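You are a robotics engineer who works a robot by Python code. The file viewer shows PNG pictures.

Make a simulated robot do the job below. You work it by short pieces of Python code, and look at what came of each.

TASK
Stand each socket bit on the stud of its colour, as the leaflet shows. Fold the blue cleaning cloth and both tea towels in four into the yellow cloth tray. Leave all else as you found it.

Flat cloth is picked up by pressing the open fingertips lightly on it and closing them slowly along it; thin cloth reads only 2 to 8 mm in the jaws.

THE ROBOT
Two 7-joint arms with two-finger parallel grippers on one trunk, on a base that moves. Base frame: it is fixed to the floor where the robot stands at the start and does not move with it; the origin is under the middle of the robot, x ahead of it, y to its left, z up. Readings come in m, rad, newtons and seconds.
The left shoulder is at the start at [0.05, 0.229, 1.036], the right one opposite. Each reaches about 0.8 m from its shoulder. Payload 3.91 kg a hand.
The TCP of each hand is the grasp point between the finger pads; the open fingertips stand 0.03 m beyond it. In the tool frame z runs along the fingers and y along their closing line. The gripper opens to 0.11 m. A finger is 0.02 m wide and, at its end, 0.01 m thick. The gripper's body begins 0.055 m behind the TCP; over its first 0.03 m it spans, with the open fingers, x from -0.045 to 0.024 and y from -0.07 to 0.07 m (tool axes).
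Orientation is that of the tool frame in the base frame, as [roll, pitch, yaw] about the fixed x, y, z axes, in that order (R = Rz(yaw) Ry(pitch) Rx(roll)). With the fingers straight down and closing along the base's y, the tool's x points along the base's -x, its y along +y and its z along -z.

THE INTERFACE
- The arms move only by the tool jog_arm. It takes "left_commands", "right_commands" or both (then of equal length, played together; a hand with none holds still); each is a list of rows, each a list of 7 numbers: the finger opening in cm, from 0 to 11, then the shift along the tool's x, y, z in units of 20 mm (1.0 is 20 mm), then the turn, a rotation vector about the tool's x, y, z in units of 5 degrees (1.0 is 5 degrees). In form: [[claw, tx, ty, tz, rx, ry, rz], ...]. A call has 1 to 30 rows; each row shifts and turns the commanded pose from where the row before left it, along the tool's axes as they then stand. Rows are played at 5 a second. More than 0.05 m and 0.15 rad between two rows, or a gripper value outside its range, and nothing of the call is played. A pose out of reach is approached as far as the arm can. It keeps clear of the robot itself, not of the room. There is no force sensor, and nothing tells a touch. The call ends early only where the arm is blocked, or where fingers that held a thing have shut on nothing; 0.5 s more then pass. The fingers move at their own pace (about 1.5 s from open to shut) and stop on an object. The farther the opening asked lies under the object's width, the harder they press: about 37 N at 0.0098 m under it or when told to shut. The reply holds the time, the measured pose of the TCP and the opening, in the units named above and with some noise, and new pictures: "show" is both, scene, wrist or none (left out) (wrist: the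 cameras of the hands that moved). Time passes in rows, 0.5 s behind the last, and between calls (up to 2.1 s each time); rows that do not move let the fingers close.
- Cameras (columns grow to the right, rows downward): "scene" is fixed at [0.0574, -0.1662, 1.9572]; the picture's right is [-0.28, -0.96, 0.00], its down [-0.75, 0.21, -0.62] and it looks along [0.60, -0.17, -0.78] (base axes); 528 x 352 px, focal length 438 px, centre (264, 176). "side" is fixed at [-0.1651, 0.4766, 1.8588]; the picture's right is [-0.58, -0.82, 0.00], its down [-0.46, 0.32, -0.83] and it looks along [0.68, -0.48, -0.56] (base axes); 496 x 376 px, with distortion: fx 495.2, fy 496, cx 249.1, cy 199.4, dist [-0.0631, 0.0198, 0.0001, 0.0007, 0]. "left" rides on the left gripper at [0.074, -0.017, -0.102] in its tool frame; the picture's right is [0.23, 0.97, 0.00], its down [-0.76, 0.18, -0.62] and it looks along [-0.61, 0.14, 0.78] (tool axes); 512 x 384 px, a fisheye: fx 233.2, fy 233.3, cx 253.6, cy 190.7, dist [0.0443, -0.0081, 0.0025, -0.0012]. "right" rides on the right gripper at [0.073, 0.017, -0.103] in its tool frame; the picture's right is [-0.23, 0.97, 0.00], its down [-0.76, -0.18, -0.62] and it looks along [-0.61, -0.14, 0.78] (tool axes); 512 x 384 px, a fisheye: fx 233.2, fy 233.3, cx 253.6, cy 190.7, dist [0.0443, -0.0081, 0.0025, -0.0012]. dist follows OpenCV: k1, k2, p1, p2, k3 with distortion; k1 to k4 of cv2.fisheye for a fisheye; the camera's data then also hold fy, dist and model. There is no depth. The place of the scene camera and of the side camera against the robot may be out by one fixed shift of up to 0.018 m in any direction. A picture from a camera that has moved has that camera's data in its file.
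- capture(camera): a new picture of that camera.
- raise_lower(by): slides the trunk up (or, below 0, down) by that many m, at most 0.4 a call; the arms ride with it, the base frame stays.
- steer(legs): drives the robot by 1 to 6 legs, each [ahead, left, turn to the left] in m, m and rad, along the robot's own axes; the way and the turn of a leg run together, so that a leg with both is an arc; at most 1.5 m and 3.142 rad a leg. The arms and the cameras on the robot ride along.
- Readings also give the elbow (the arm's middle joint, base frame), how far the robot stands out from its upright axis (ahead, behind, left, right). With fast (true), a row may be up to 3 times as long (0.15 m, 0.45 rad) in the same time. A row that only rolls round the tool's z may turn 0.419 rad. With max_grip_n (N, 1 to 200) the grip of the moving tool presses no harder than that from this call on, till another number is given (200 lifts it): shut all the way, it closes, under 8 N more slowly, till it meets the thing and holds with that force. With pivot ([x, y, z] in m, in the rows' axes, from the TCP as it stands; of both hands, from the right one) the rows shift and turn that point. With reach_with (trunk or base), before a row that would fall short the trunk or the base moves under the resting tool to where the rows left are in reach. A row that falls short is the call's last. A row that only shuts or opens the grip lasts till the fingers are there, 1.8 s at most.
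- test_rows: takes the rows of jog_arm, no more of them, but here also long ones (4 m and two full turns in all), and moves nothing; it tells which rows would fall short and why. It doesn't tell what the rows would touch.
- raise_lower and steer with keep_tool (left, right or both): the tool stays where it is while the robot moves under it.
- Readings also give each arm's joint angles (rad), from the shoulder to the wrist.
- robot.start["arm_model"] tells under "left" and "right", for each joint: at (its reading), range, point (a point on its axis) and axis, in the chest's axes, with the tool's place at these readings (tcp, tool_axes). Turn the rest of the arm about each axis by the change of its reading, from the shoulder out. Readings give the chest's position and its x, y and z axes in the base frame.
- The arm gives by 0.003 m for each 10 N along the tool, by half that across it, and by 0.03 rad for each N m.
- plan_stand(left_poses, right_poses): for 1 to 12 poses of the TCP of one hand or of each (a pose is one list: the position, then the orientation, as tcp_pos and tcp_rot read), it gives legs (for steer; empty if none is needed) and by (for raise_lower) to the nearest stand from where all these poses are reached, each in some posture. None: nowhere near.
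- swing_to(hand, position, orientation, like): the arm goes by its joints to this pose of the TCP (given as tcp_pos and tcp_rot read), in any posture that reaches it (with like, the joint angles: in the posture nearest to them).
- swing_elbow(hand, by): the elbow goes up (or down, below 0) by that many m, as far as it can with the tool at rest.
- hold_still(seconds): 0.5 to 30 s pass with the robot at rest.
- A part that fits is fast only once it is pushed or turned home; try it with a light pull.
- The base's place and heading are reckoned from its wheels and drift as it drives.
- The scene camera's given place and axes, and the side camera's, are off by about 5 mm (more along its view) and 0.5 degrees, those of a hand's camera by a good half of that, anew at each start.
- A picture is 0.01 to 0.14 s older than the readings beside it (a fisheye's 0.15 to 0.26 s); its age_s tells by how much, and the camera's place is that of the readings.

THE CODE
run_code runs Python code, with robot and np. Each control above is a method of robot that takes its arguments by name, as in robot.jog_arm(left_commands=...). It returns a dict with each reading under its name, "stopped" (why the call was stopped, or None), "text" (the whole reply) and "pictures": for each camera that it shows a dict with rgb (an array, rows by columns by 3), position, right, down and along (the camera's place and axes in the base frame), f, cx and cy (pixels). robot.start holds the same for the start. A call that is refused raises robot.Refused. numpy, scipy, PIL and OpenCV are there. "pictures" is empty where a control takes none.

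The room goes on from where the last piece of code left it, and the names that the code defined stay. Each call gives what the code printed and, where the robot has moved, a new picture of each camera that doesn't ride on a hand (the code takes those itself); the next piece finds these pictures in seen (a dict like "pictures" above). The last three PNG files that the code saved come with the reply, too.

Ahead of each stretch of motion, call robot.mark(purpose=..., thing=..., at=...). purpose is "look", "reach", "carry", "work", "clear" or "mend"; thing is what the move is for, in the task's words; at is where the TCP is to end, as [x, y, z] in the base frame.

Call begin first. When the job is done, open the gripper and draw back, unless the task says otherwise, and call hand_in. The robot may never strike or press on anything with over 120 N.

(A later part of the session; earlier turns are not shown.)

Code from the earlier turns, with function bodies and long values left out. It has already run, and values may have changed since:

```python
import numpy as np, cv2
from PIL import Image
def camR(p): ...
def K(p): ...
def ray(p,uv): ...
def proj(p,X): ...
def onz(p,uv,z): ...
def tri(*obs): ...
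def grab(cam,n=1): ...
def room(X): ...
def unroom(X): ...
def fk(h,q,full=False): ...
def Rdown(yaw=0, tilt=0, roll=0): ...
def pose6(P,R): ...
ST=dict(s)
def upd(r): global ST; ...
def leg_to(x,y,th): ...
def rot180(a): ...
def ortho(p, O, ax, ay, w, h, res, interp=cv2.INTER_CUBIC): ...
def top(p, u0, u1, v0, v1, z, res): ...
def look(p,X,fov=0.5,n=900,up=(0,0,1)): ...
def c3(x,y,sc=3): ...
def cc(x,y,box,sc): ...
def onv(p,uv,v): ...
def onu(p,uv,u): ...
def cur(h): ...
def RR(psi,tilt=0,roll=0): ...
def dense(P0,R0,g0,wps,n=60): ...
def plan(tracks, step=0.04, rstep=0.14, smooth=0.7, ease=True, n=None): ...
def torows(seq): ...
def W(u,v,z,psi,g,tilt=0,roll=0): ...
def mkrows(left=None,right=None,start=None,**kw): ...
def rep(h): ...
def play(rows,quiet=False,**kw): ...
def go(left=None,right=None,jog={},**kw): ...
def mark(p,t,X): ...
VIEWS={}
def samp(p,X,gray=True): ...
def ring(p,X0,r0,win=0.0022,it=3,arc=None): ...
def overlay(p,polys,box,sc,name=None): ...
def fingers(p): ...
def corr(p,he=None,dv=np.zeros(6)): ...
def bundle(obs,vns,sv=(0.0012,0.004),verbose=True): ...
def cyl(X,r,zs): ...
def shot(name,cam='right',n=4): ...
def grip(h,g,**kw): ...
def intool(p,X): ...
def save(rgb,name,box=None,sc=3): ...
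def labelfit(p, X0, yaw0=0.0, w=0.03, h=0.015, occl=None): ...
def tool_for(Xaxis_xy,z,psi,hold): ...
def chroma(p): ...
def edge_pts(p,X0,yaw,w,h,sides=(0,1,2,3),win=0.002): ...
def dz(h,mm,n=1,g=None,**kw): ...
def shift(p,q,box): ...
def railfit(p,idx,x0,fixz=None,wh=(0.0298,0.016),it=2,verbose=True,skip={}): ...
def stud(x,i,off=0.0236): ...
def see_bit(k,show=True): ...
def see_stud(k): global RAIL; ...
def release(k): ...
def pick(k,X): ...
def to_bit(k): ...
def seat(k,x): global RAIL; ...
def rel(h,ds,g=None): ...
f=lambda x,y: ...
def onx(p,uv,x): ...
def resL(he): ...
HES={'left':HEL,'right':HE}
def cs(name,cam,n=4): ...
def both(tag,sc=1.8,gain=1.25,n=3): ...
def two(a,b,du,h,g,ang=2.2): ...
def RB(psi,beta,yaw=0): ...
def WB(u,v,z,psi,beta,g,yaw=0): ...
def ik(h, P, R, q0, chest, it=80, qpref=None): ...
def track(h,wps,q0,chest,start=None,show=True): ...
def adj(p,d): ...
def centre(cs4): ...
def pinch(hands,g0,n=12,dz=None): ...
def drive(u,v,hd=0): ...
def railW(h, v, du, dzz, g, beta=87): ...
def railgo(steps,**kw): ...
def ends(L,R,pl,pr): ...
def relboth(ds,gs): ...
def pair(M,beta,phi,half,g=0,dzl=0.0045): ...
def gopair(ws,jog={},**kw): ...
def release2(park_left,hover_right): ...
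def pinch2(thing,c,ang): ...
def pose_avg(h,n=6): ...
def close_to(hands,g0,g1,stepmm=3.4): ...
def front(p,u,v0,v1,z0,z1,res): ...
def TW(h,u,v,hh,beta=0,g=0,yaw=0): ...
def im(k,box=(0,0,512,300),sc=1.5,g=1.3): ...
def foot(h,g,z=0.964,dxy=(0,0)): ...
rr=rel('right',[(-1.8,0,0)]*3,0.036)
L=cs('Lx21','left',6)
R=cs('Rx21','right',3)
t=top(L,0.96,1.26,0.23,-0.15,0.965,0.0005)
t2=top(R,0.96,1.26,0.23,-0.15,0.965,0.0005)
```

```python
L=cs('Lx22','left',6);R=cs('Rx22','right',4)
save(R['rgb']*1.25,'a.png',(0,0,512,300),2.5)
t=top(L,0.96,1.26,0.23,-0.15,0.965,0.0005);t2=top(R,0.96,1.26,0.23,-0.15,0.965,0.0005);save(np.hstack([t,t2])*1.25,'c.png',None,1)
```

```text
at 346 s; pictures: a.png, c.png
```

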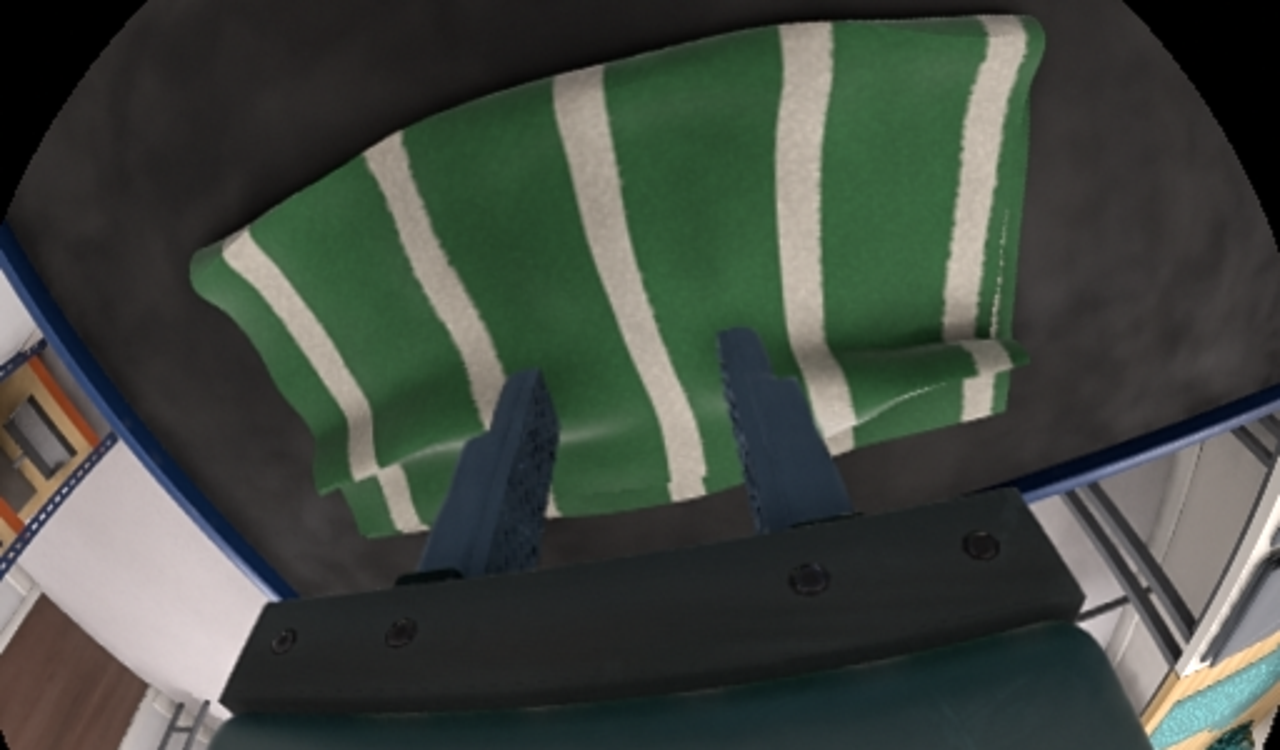

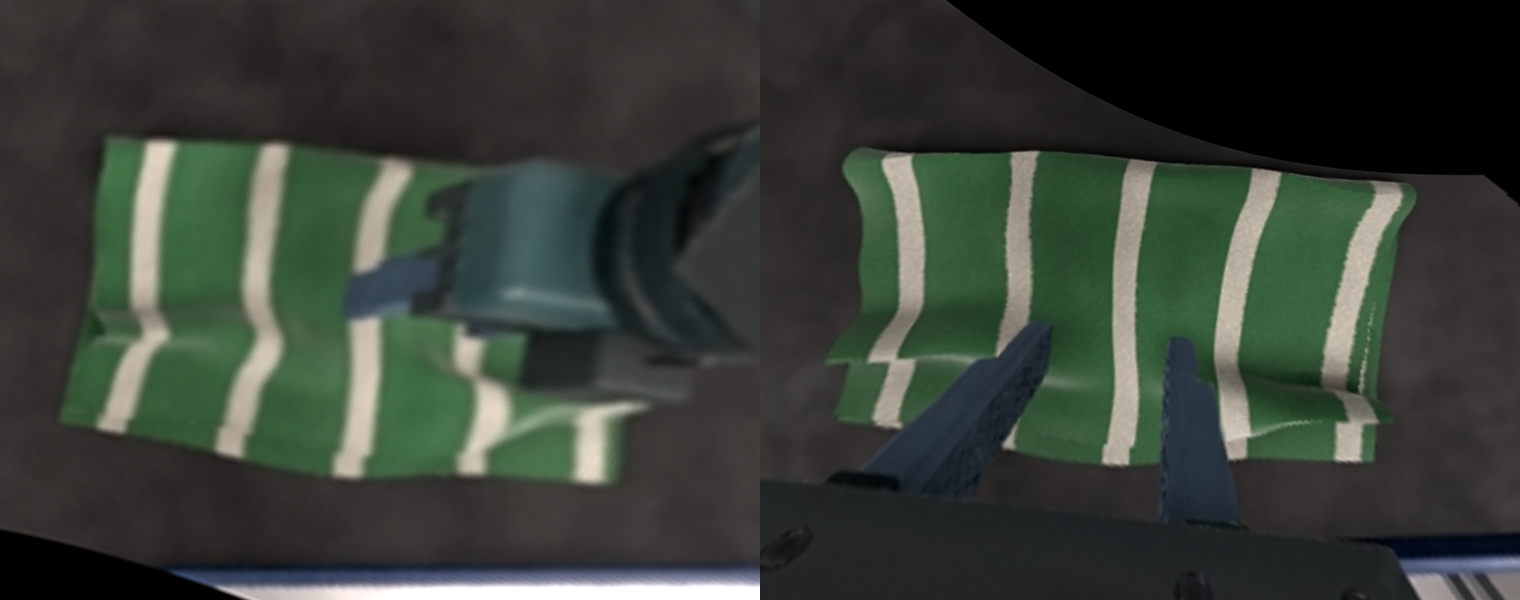

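```python
go(right=[W(1.1035,0.049,1.01,-184.5,0.046),W(1.1035,0.049,0.9885,-184.5,0.046)],step=0.013)
print(pose_avg('right',2))
d=ST['right_tcp_pos'][2]-0.9885
if d>0.0015:
    mark('work','green tea towel',[1.1035,0.049,0.992])
    close_to(['right'],0.046,0.025,3.5)
R=cs('Rx23','right',3);save(R['rgb']*1.25,'a.png',(0,0,512,300),2.5)
```

```text
right [1.1024 0.0496 0.9916] psi 175.4 tilt 0.06 roll -0.03 gap 0.0451 q [1.646, 0.169, -1.906, 1.45, -1.45, 1.262, 1.339] elb [ 1.   -0.22  1.27] chest z 1.2534
(array([1.1032, 0.049 , 0.9915]), array([ -0.033 ,  -0.0805, 175.3613]), array([0., 0., 0.]))
right [1.1029 0.05   0.9916] psi 175.2 tilt 0.17 roll -0.15 gap 0.023 q [1.646, 0.169, -1.904, 1.449, -1.449, 1.262, 1.337] elb [ 1.   -0.22  1.27] chest z 1.2533
at 349 s; pictures: scene, side, a.png
```

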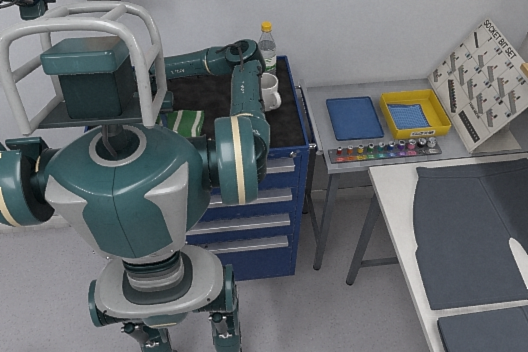

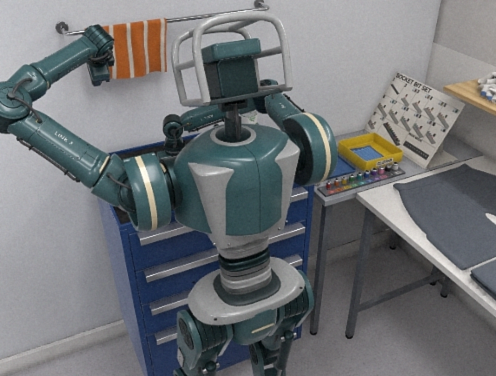

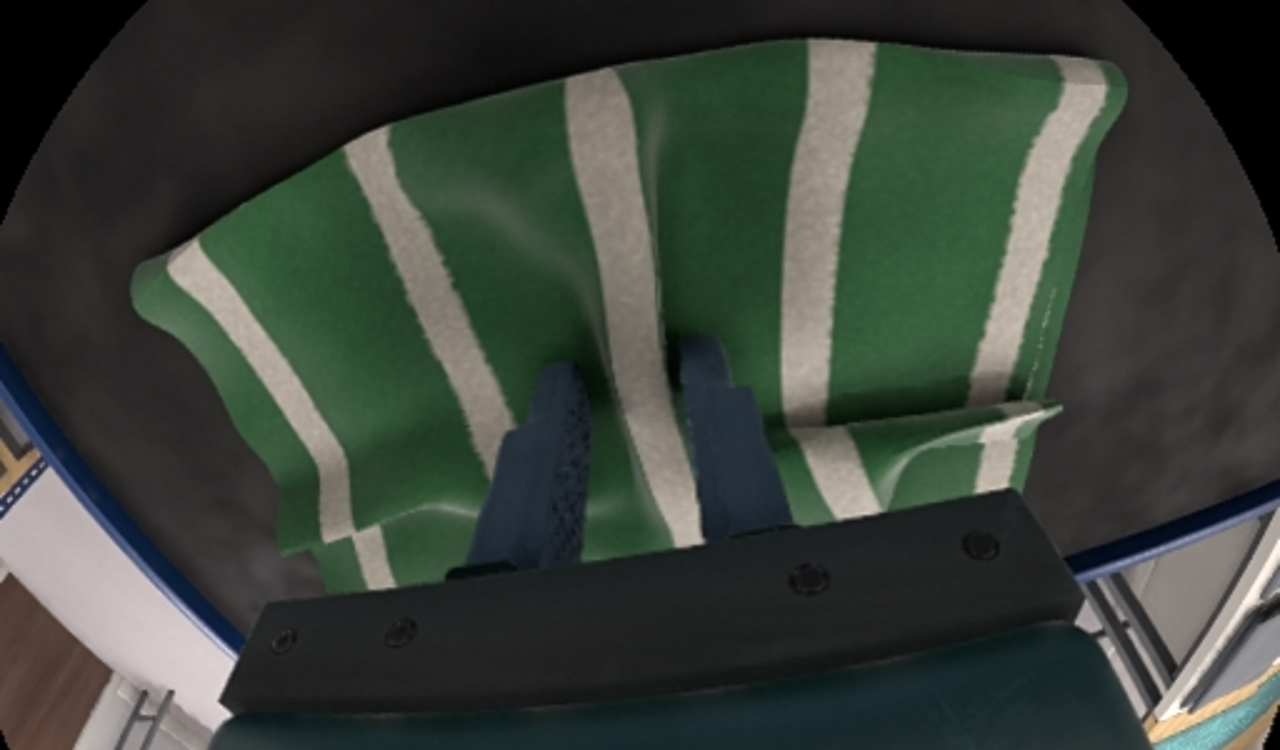

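```python
play({'right_commands':[[g,0,0,(0.002 if i%2 else -0.002),0,0,0] for i,g in enumerate([2.0,1.6,1.25,0.8,0,0])]})
L=cs('Lx24','left',6);R=cs('Rx24','right',3);save(R['rgb']*1.25,'a.png',(0,0,512,300),2.5)
t=top(L,0.96,1.26,0.23,-0.15,0.965,0.0005);t2=top(R,0.96,1.26,0.23,-0.15,0.965,0.0005);save(np.hstack([t,t2])*1.25,'c.png',None,1)
```

```text
right [1.1029 0.0497 0.9916] psi 175.6 tilt 0.11 roll -0.09 gap 0.0089 q [1.646, 0.171, -1.904, 1.45, -1.452, 1.26, 1.333] elb [ 1.   -0.22  1.27] chest z 1.2533
at 351 s; pictures: scene, side, a.png, c.png
```

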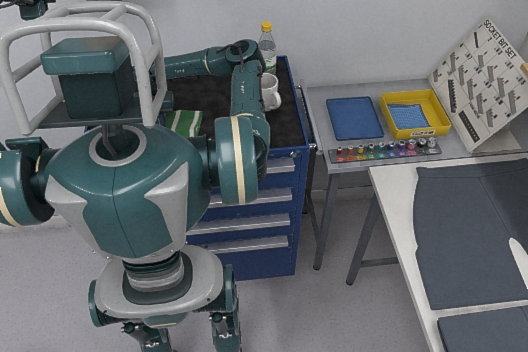

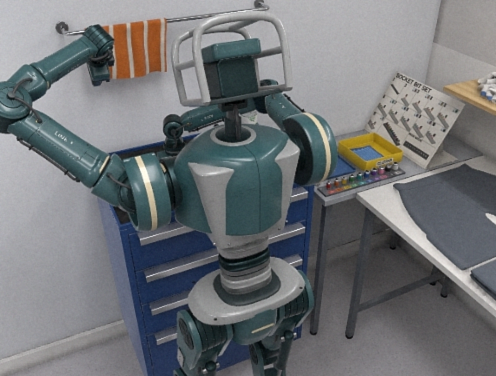

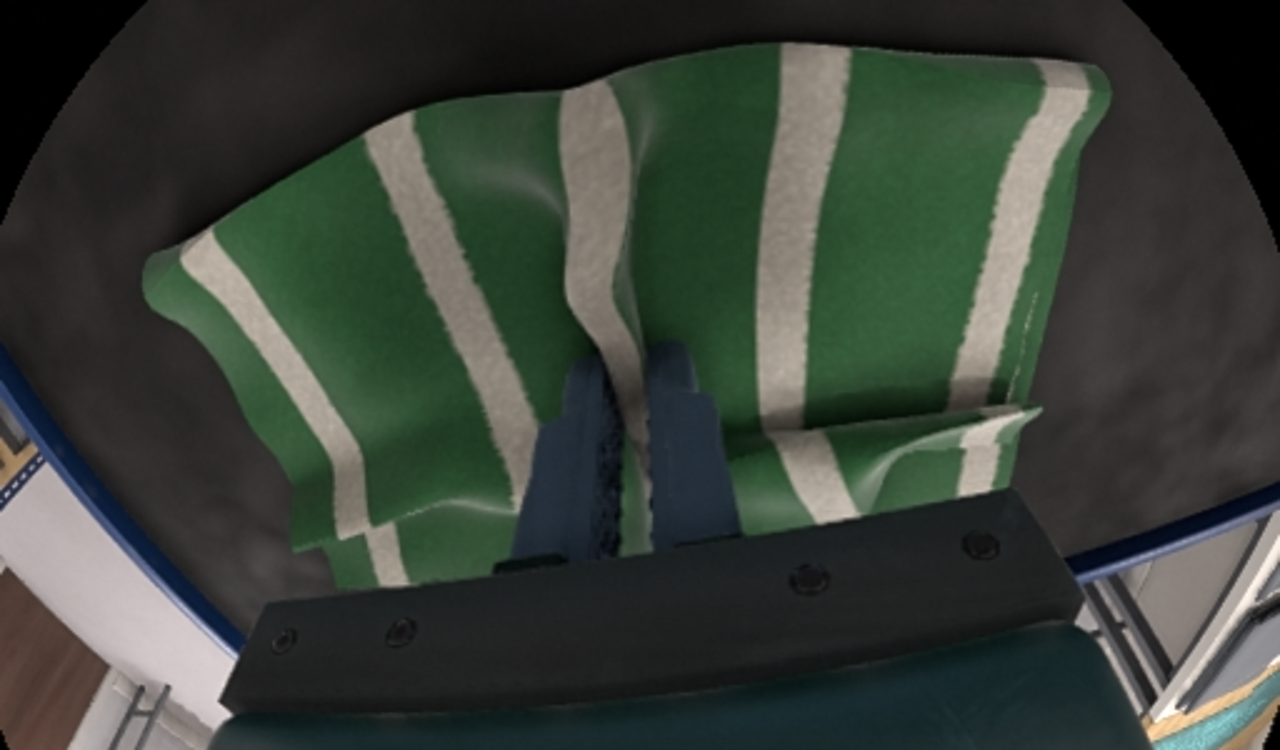

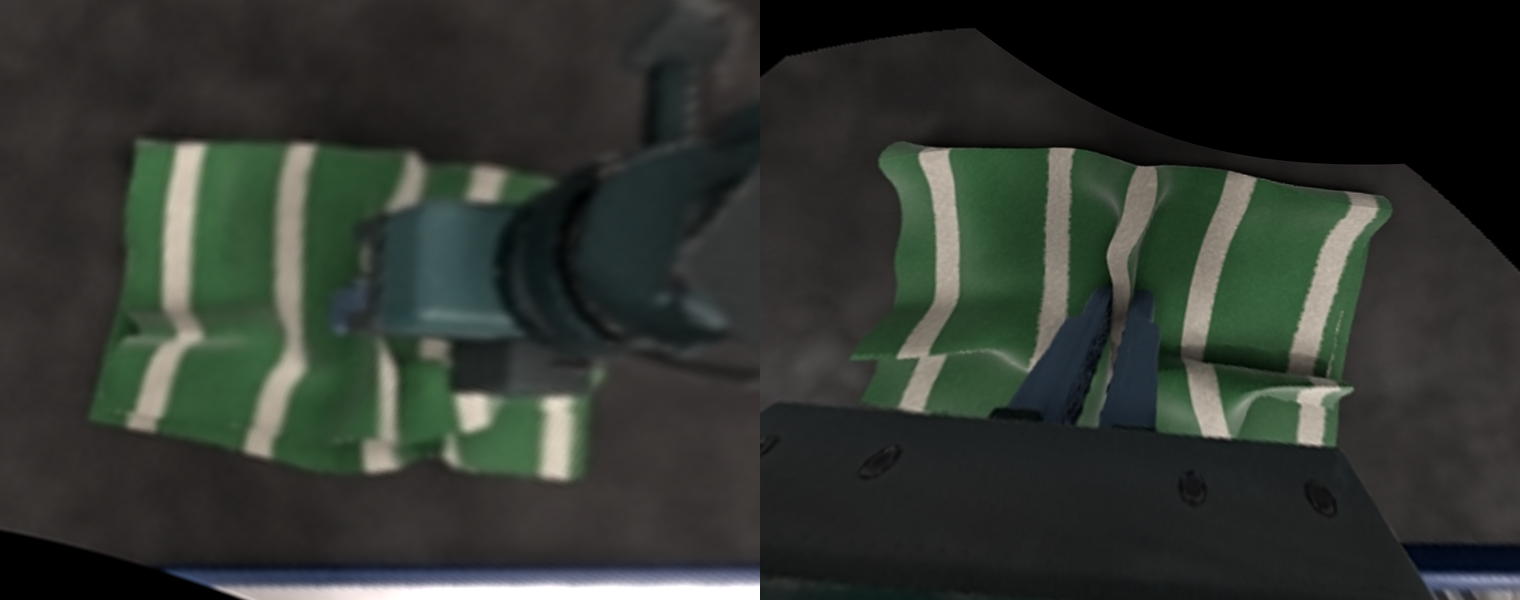

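```python
R=cs('Rx24','right',10)
box=(200,85,300,230)
def im2(k,g=2.2,sc=6):
    I=Image.fromarray(np.clip(255*(VIEWS[k]['rgb']*g/255)**0.8,0,255).astype(np.uint8)).crop(box);return np.array(I.resize((int(I.width*sc),int(I.height*sc)),Image.LANCZOS))
save(np.hstack([im2('Rx24',1.5),im2('R24',1.5),im2('R10',1.5)]),'a.png',None,1)
L=cs('Lx24','left',10);save(look(L,unroom([1.06,0.05,0.97]),0.3,900,up=unroom([1,0,0]))*1.4,'b.png',None,1)
r=robot.capture(camera='right');print(r['text'][:1500])
```

```text
taken
at 351 s; pictures: a.png, b.png
```

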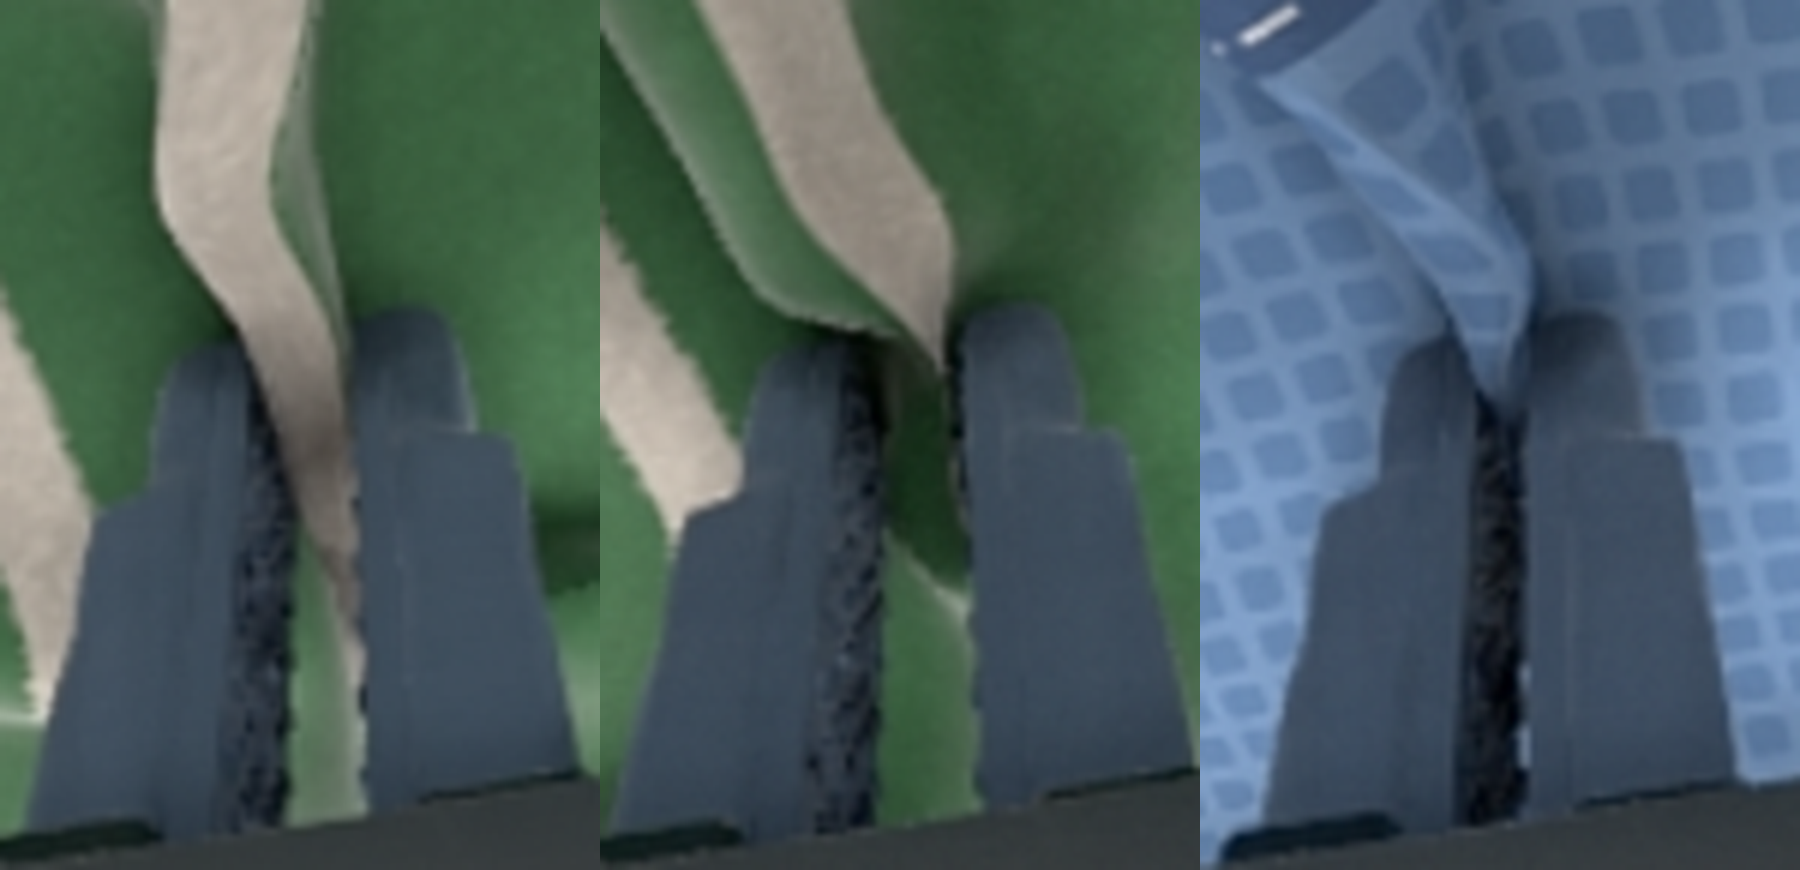

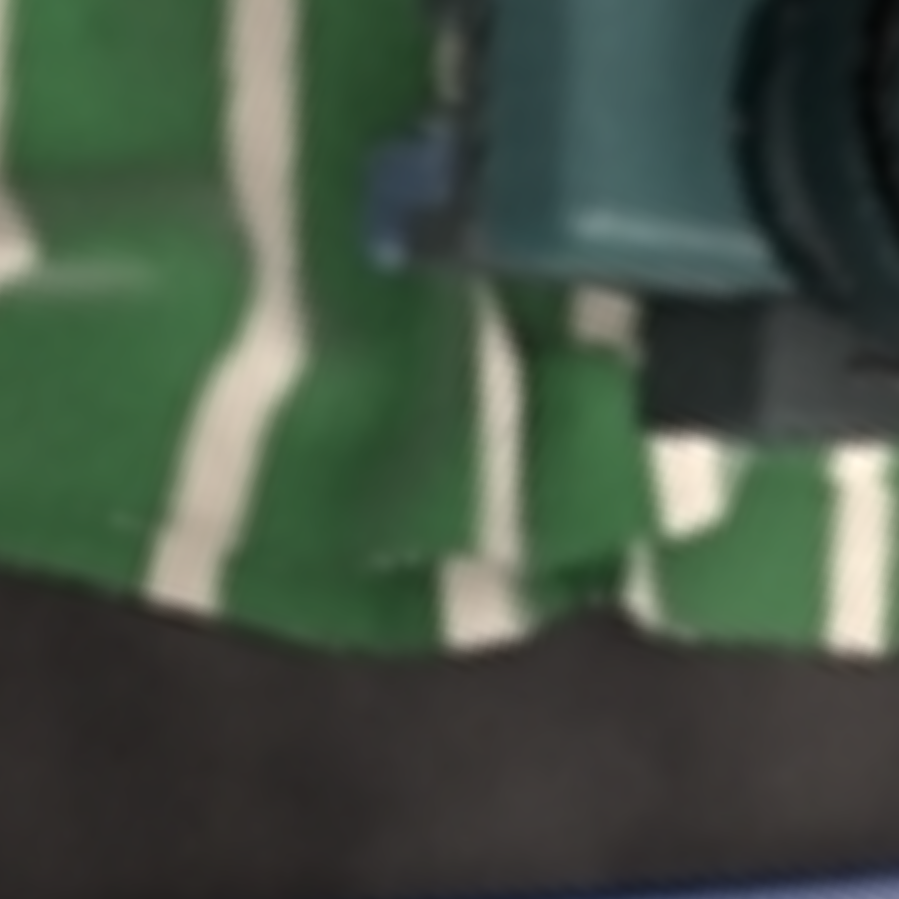

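```python
mark('mend','green tea towel',[1.103,0.055,0.992])
rr=rel('right',[(0,0,3),(0.1,1.5,2.5),(0.2,2.5,0),(0.1,1.5,0),(0,0,-3),(0,0,-2.5)],0.025)
for i,g in enumerate([1.3,1.8,2.5,2.5,2.5,2.5]): rr['right_commands'][i][0]=g
play(rr)
R=cs('Rx25','right',3);save(R['rgb']*1.25,'a.png',(0,0,512,300),2.5)
```

```text
right [1.1033 0.0552 0.9915] psi 175.6 tilt -0.23 roll -0.21 gap 0.025 q [1.644, 0.155, -1.902, 1.44, -1.454, 1.262, 1.339] elb [ 1.   -0.21  1.27] chest z 1.2534
at 353 s; pictures: scene, side, a.png
```

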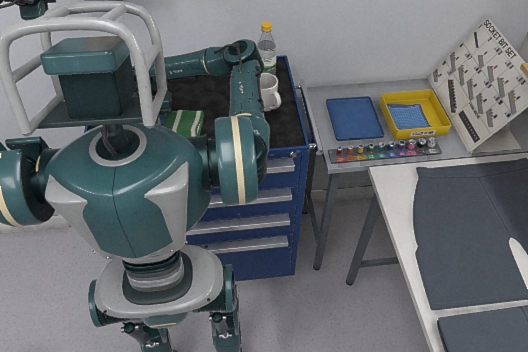

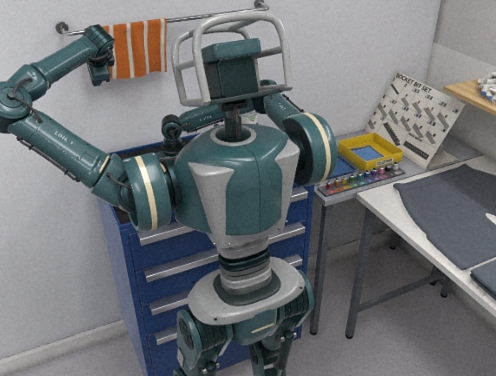

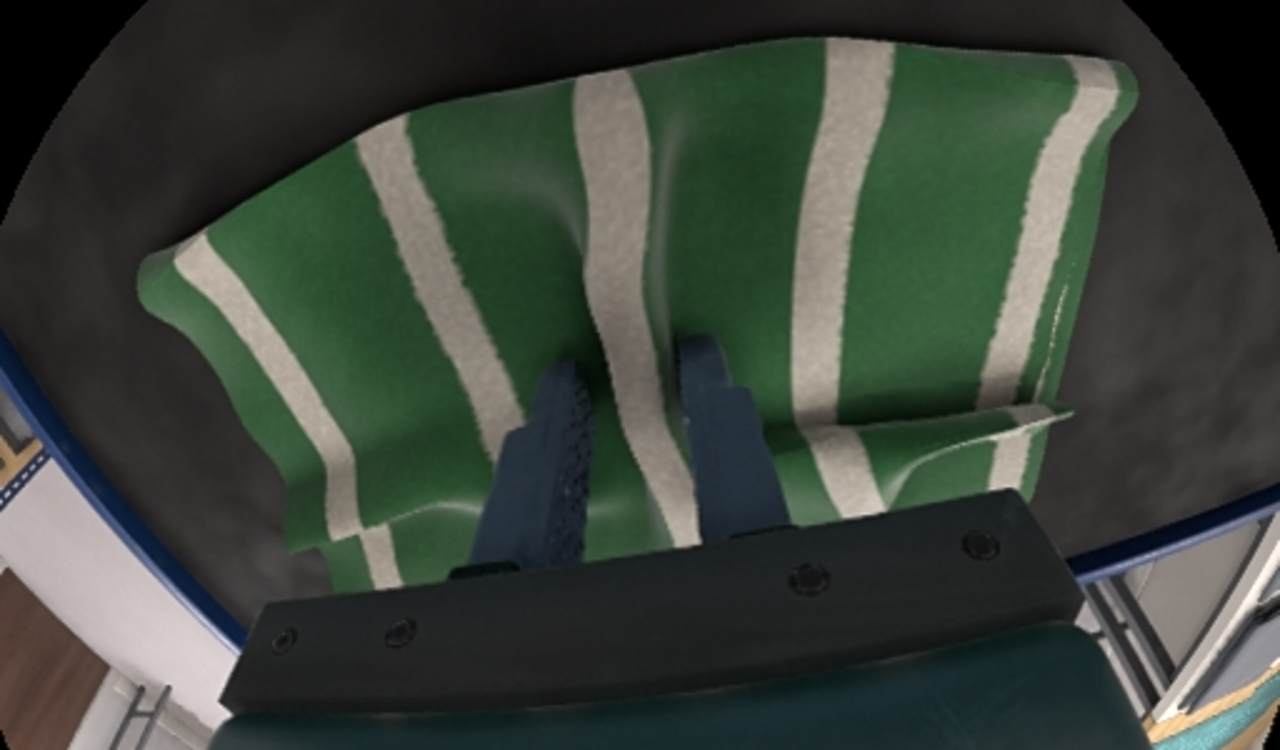

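```python
rr=rel('right',[(0,0,4),(0,0.5,3.5),(0.3,3,0),(0,0.5,-3.5),(0,0,-4)],0.025)
play(rr)
R=cs('Rx26','right',3);save(R['rgb']*1.25,'a.png',(0,0,512,300),2.5)
play({'right_commands':[[g,0,0,(0.002 if i%2 else -0.002),0,0,0] for i,g in enumerate([2.15,1.8,1.45,1.1,0.7,0,0])]})
R=cs('Rx27','right',2);save(R['rgb']*1.25,'b.png',(0,0,512,300),2.5)
```

```text
right [1.1034 0.0589 0.9916] psi 175.6 tilt -0.23 roll -0.21 gap 0.025 q [1.641, 0.143, -1.899, 1.428, -1.454, 1.264, 1.34] elb [ 1.   -0.21  1.27] chest z 1.2534
right [1.1038 0.0593 0.9919] psi 175.2 tilt -0.11 roll -0.09 gap 0.0091 q [1.641, 0.141, -1.897, 1.426, -1.454, 1.267, 1.344] elb [ 1.   -0.21  1.27] chest z 1.2533
at 357 s; pictures: scene, side, a.png, b.png
```

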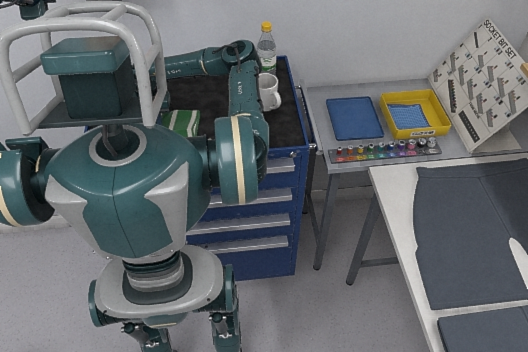

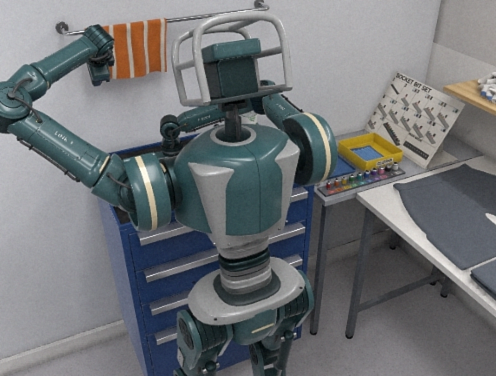

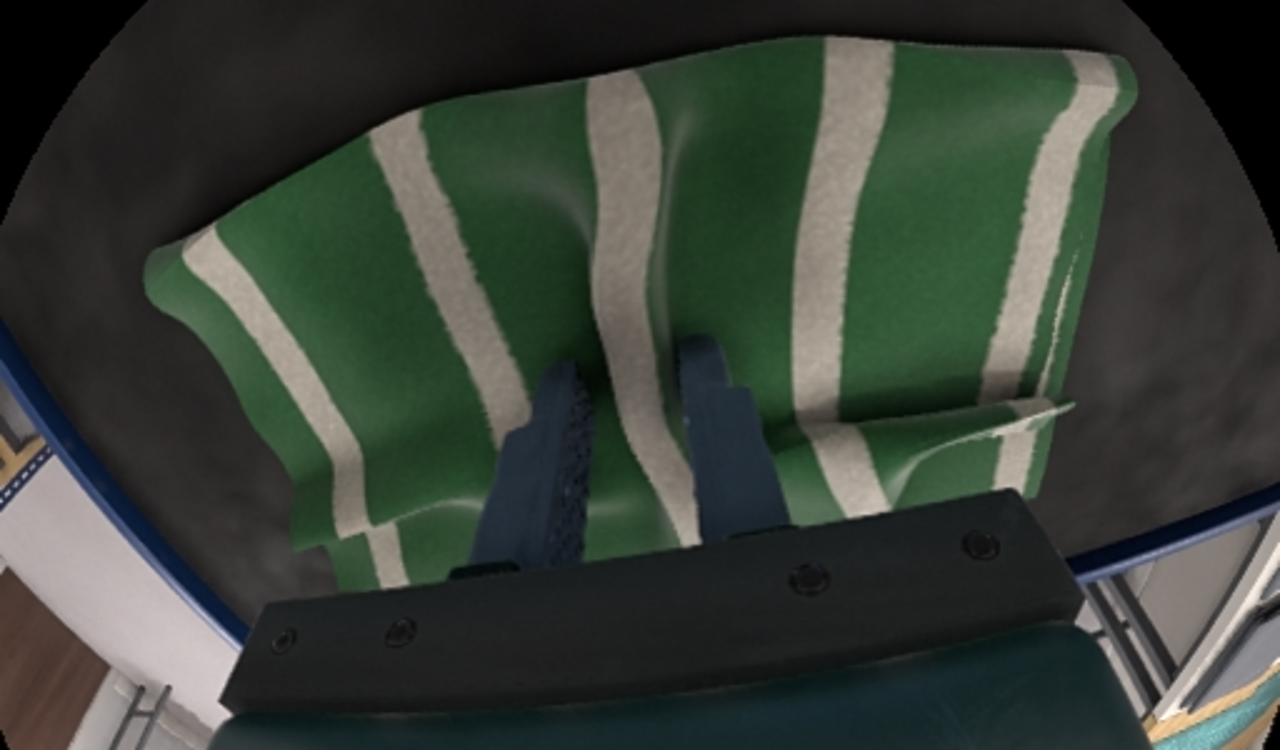

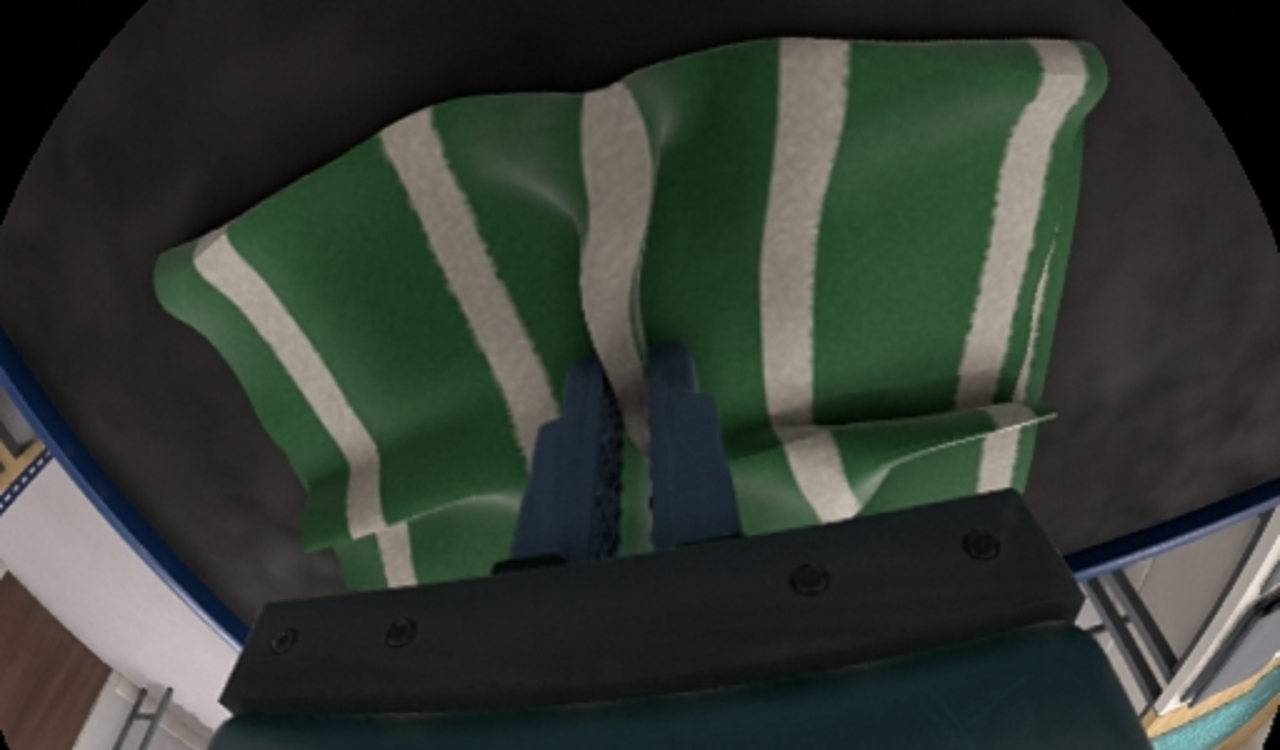

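```python
rr=rel('right',[(0,0,4),(0,0,0)],0)
r=play(rr,max_grip_n=200);print(r['text'][:1200])
R=cs('Rx28','right',2);save(R['rgb']*1.25,'b.png',(0,0,512,300),2.5)
```

```text
right [1.1042 0.0593 0.9938] psi 175.4 tilt -0.00 roll 0.02 gap 0.0072 q [1.644, 0.141, -1.895, 1.424, -1.449, 1.272, 1.342] elb [ 1.   -0.21  1.27] chest z 1.2533
time: 357.6
left_tcp_pos: [1.1595, 0.0811, 1.381]
left_tcp_rot: [2.278, 0.0, 1.419]
left_finger_gap: 0.0398
left_joint angles: [2.609, 0.794, -2.021, 1.862, -1.539, 1.216, 2.595]
left_elbow: [0.8691, 0.359, 1.447]
right_tcp_pos: [1.101, -0.1031, 0.9938]
right_tcp_rot: [-3.142, 0.0, -0.228]
right_finger_gap: 0.0072
right_joint angles: [1.644, 0.141, -1.895, 1.424, -1.449, 1.272, 1.342]
right_elbow: [0.9561, -0.352, 1.2702]
right joints allow a turn about the tool's z of: [1.92, -4.189]
trunk travel left (down, up): [-0.475, 0.028]
robot x, y, heading: [0.6378, -0.0503, -0.137]
stands out: [0.56, 0.3, 0.51, 0.32]
chest position: [0.6356, -0.0506, 1.2533]
chest axes: [[0.9903, -0.1392, 0.0002], [0.1392, 0.9903, 0.0001], [-0.0002, -0.0001, 1.0]]
at 358 s; pictures: scene, side, b.png
```

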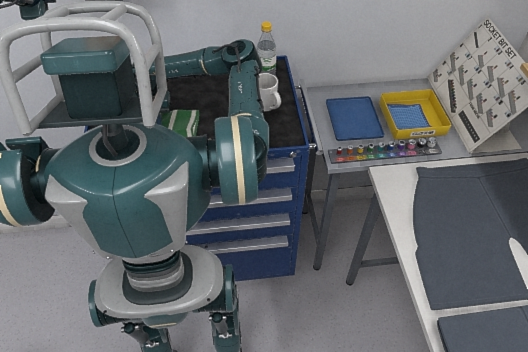

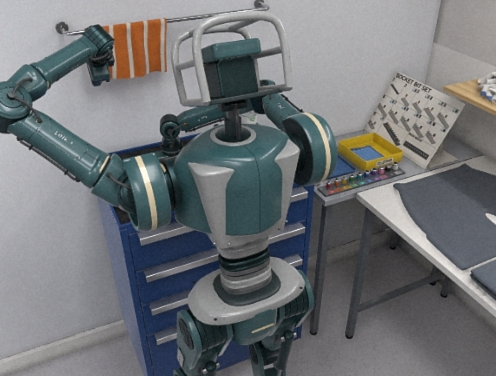

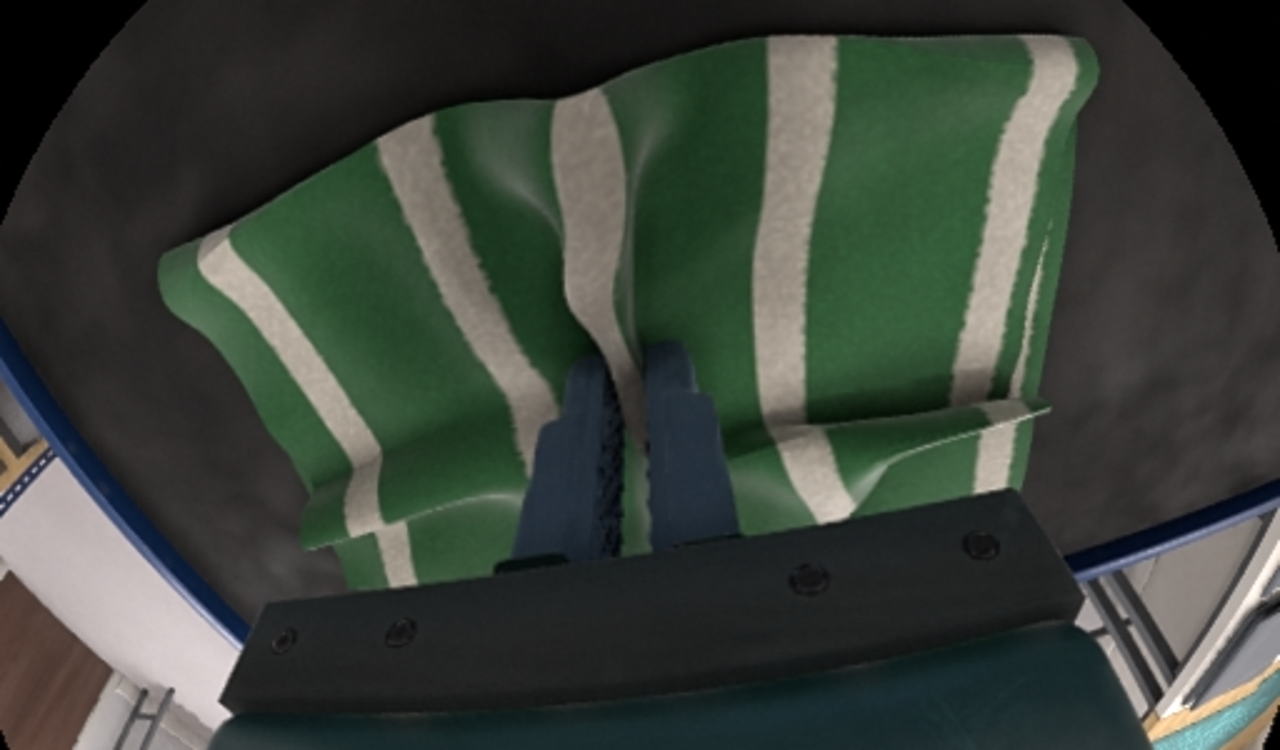

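```python
mark('work','green tea towel',[1.10,0.059,1.26])
r=play(rel('right',[(0,0,4),(0,0,8),(0,0,8),(0,0,5)],0))
```

```text
right [1.1032 0.0588 1.0171] psi 175.3 tilt 0.11 roll -0.02 gap 0.0029 q [1.682, 0.154, -1.869, 1.443, -1.421, 1.309, 1.344] elb [ 1.   -0.21  1.28] chest z 1.2533
at 359 s; pictures: scene, side
```

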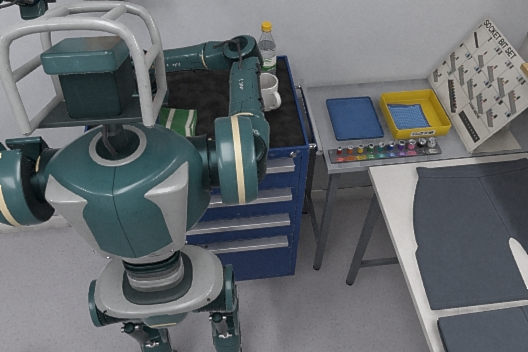

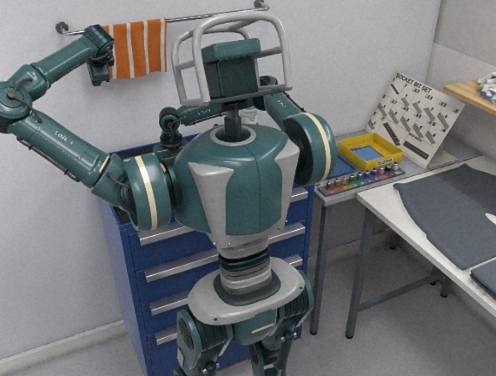

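```python
L=cs('Lx29','left',6);R=cs('Rx29','right',3);save(R['rgb']*1.25,'a.png',(0,0,512,300),2.5)
t=top(L,0.96,1.26,0.23,-0.15,0.965,0.0005);t2=top(R,0.96,1.26,0.23,-0.15,0.965,0.0005);save(np.hstack([t,t2])*1.25,'c.png',None,1)
```

```text
at 359 s; pictures: a.png, c.png
```

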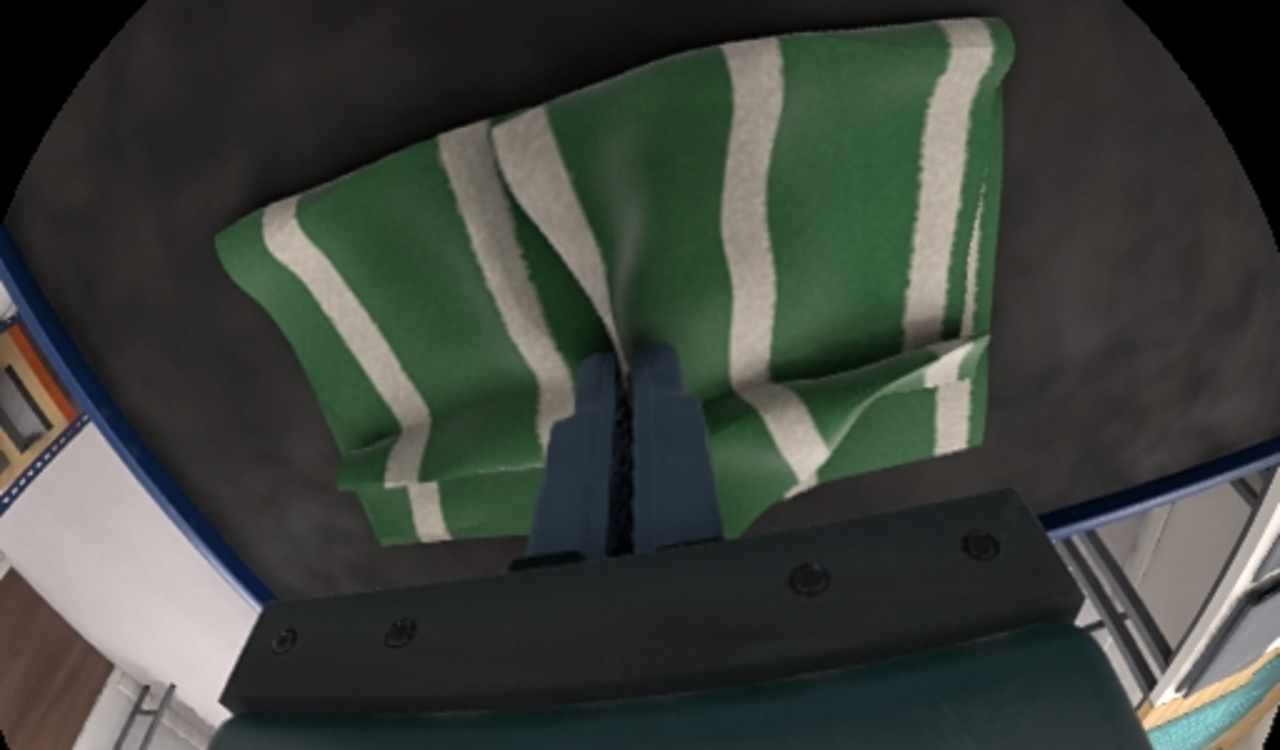

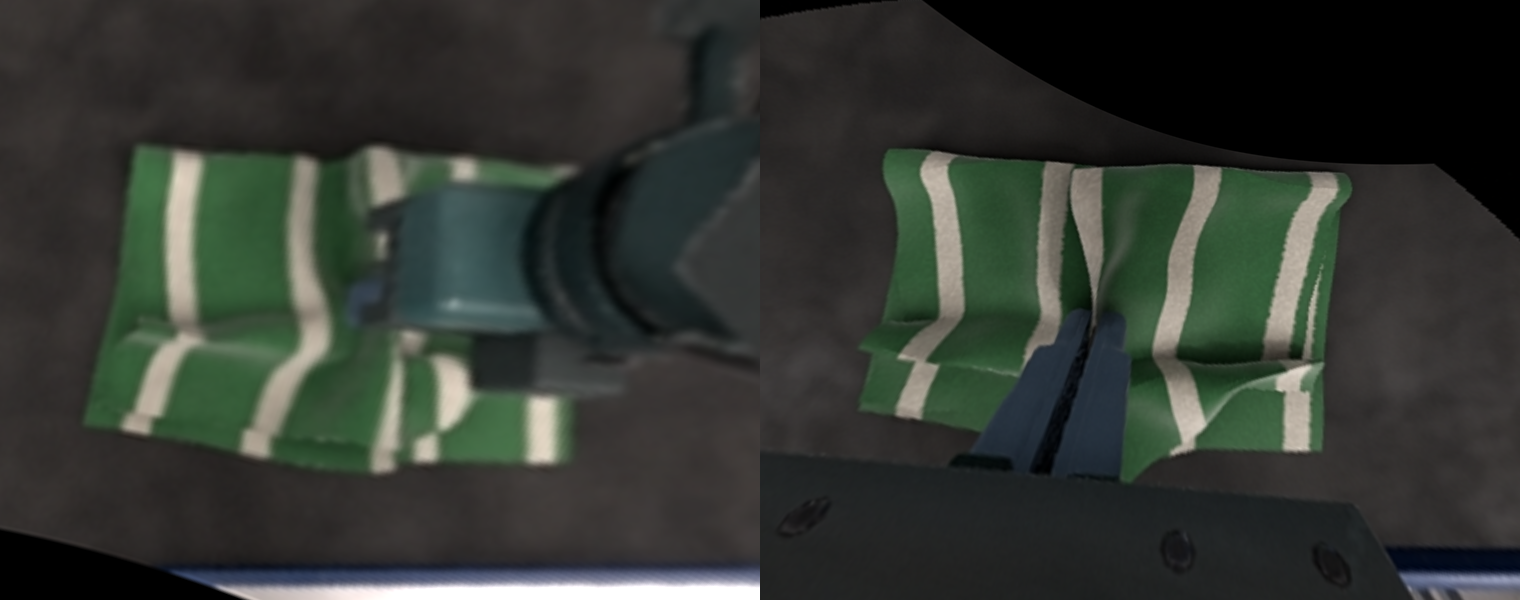

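```python
L=cs('Lx29','left',12);L24=corr(VIEWS['Lx24'],HES['left'])
a=look(L,unroom([1.05,0.05,0.98]),0.36,800,up=unroom([1,0,0]))*1.5;b=look(L24,unroom([1.05,0.05,0.98]),0.36,800,up=unroom([1,0,0]))*1.5
save(np.hstack([b,a]),'b.png',None,1)
S=grab('scene',8);save(look(S,unroom([1.08,0.02,0.98]),0.16,800)*1.3,'a.png',None,1)
```

```text
at 359 s; pictures: b.png, a.png
```

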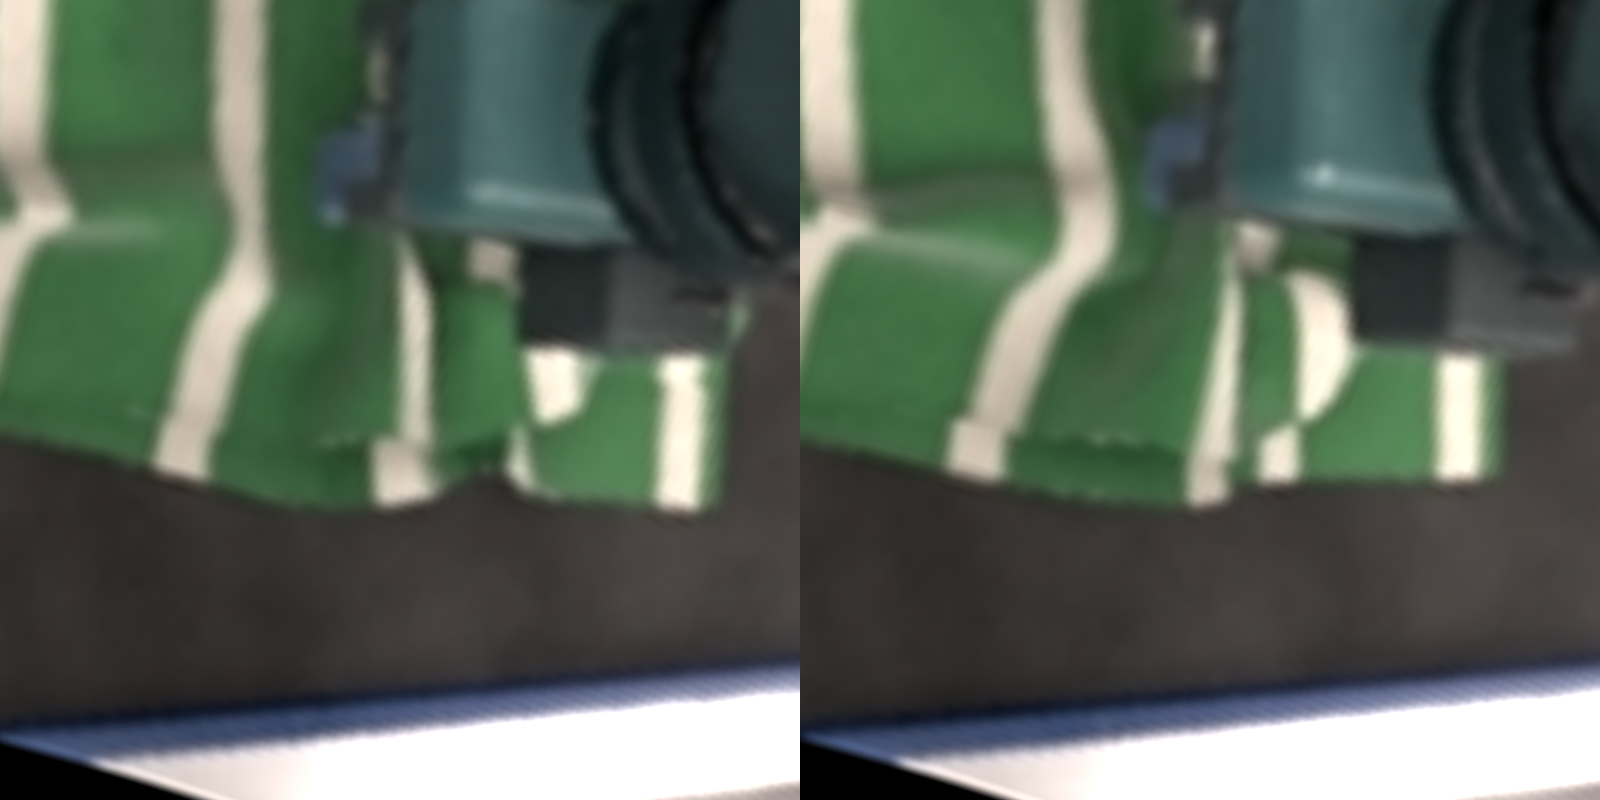

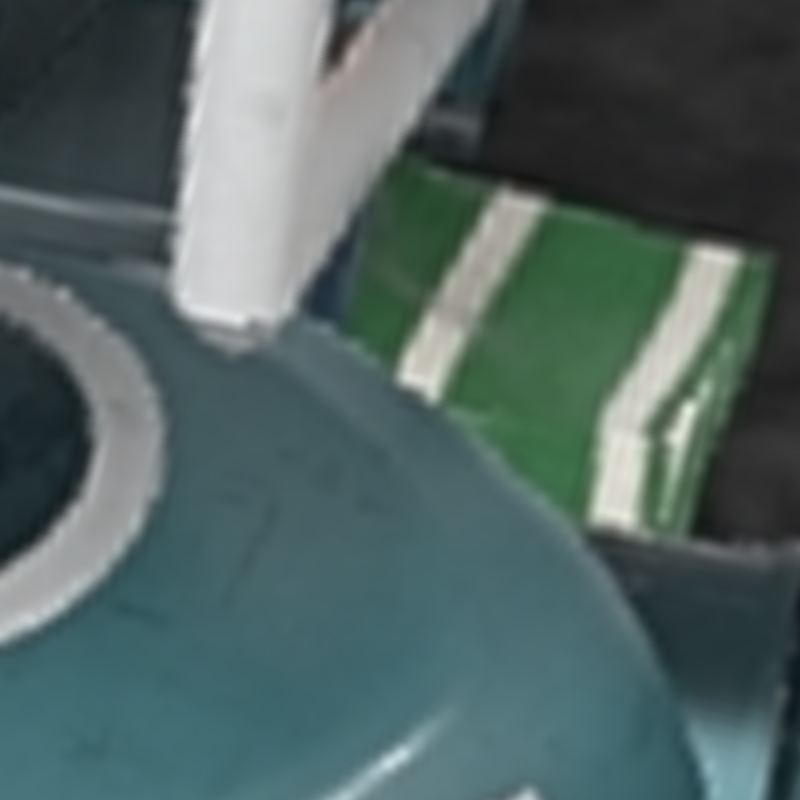

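```python
r=play(rel('right',[(0,0,6),(0,0,11),(0,0,11),(0,0,11),(0,0,6)],0))
L=cs('Lx30','left',6);R=cs('Rx30','right',3);save(R['rgb']*1.25,'a.png',(0,0,512,300),2.5)
t=top(L,0.96,1.26,0.23,-0.15,0.965,0.0005);t2=top(R,0.96,1.26,0.23,-0.15,0.965,0.0005);save(np.hstack([t,t2])*1.25,'c.png',None,1)
```

```text
right [1.1032 0.0589 1.0618] psi 175.3 tilt 0.11 roll -0.02 gap 0.0029 q [1.752, 0.168, -1.817, 1.457, -1.363, 1.382, 1.337] elb [ 0.99 -0.22  1.3 ] chest z 1.2533
at 360 s; pictures: scene, side, a.png, c.png
```

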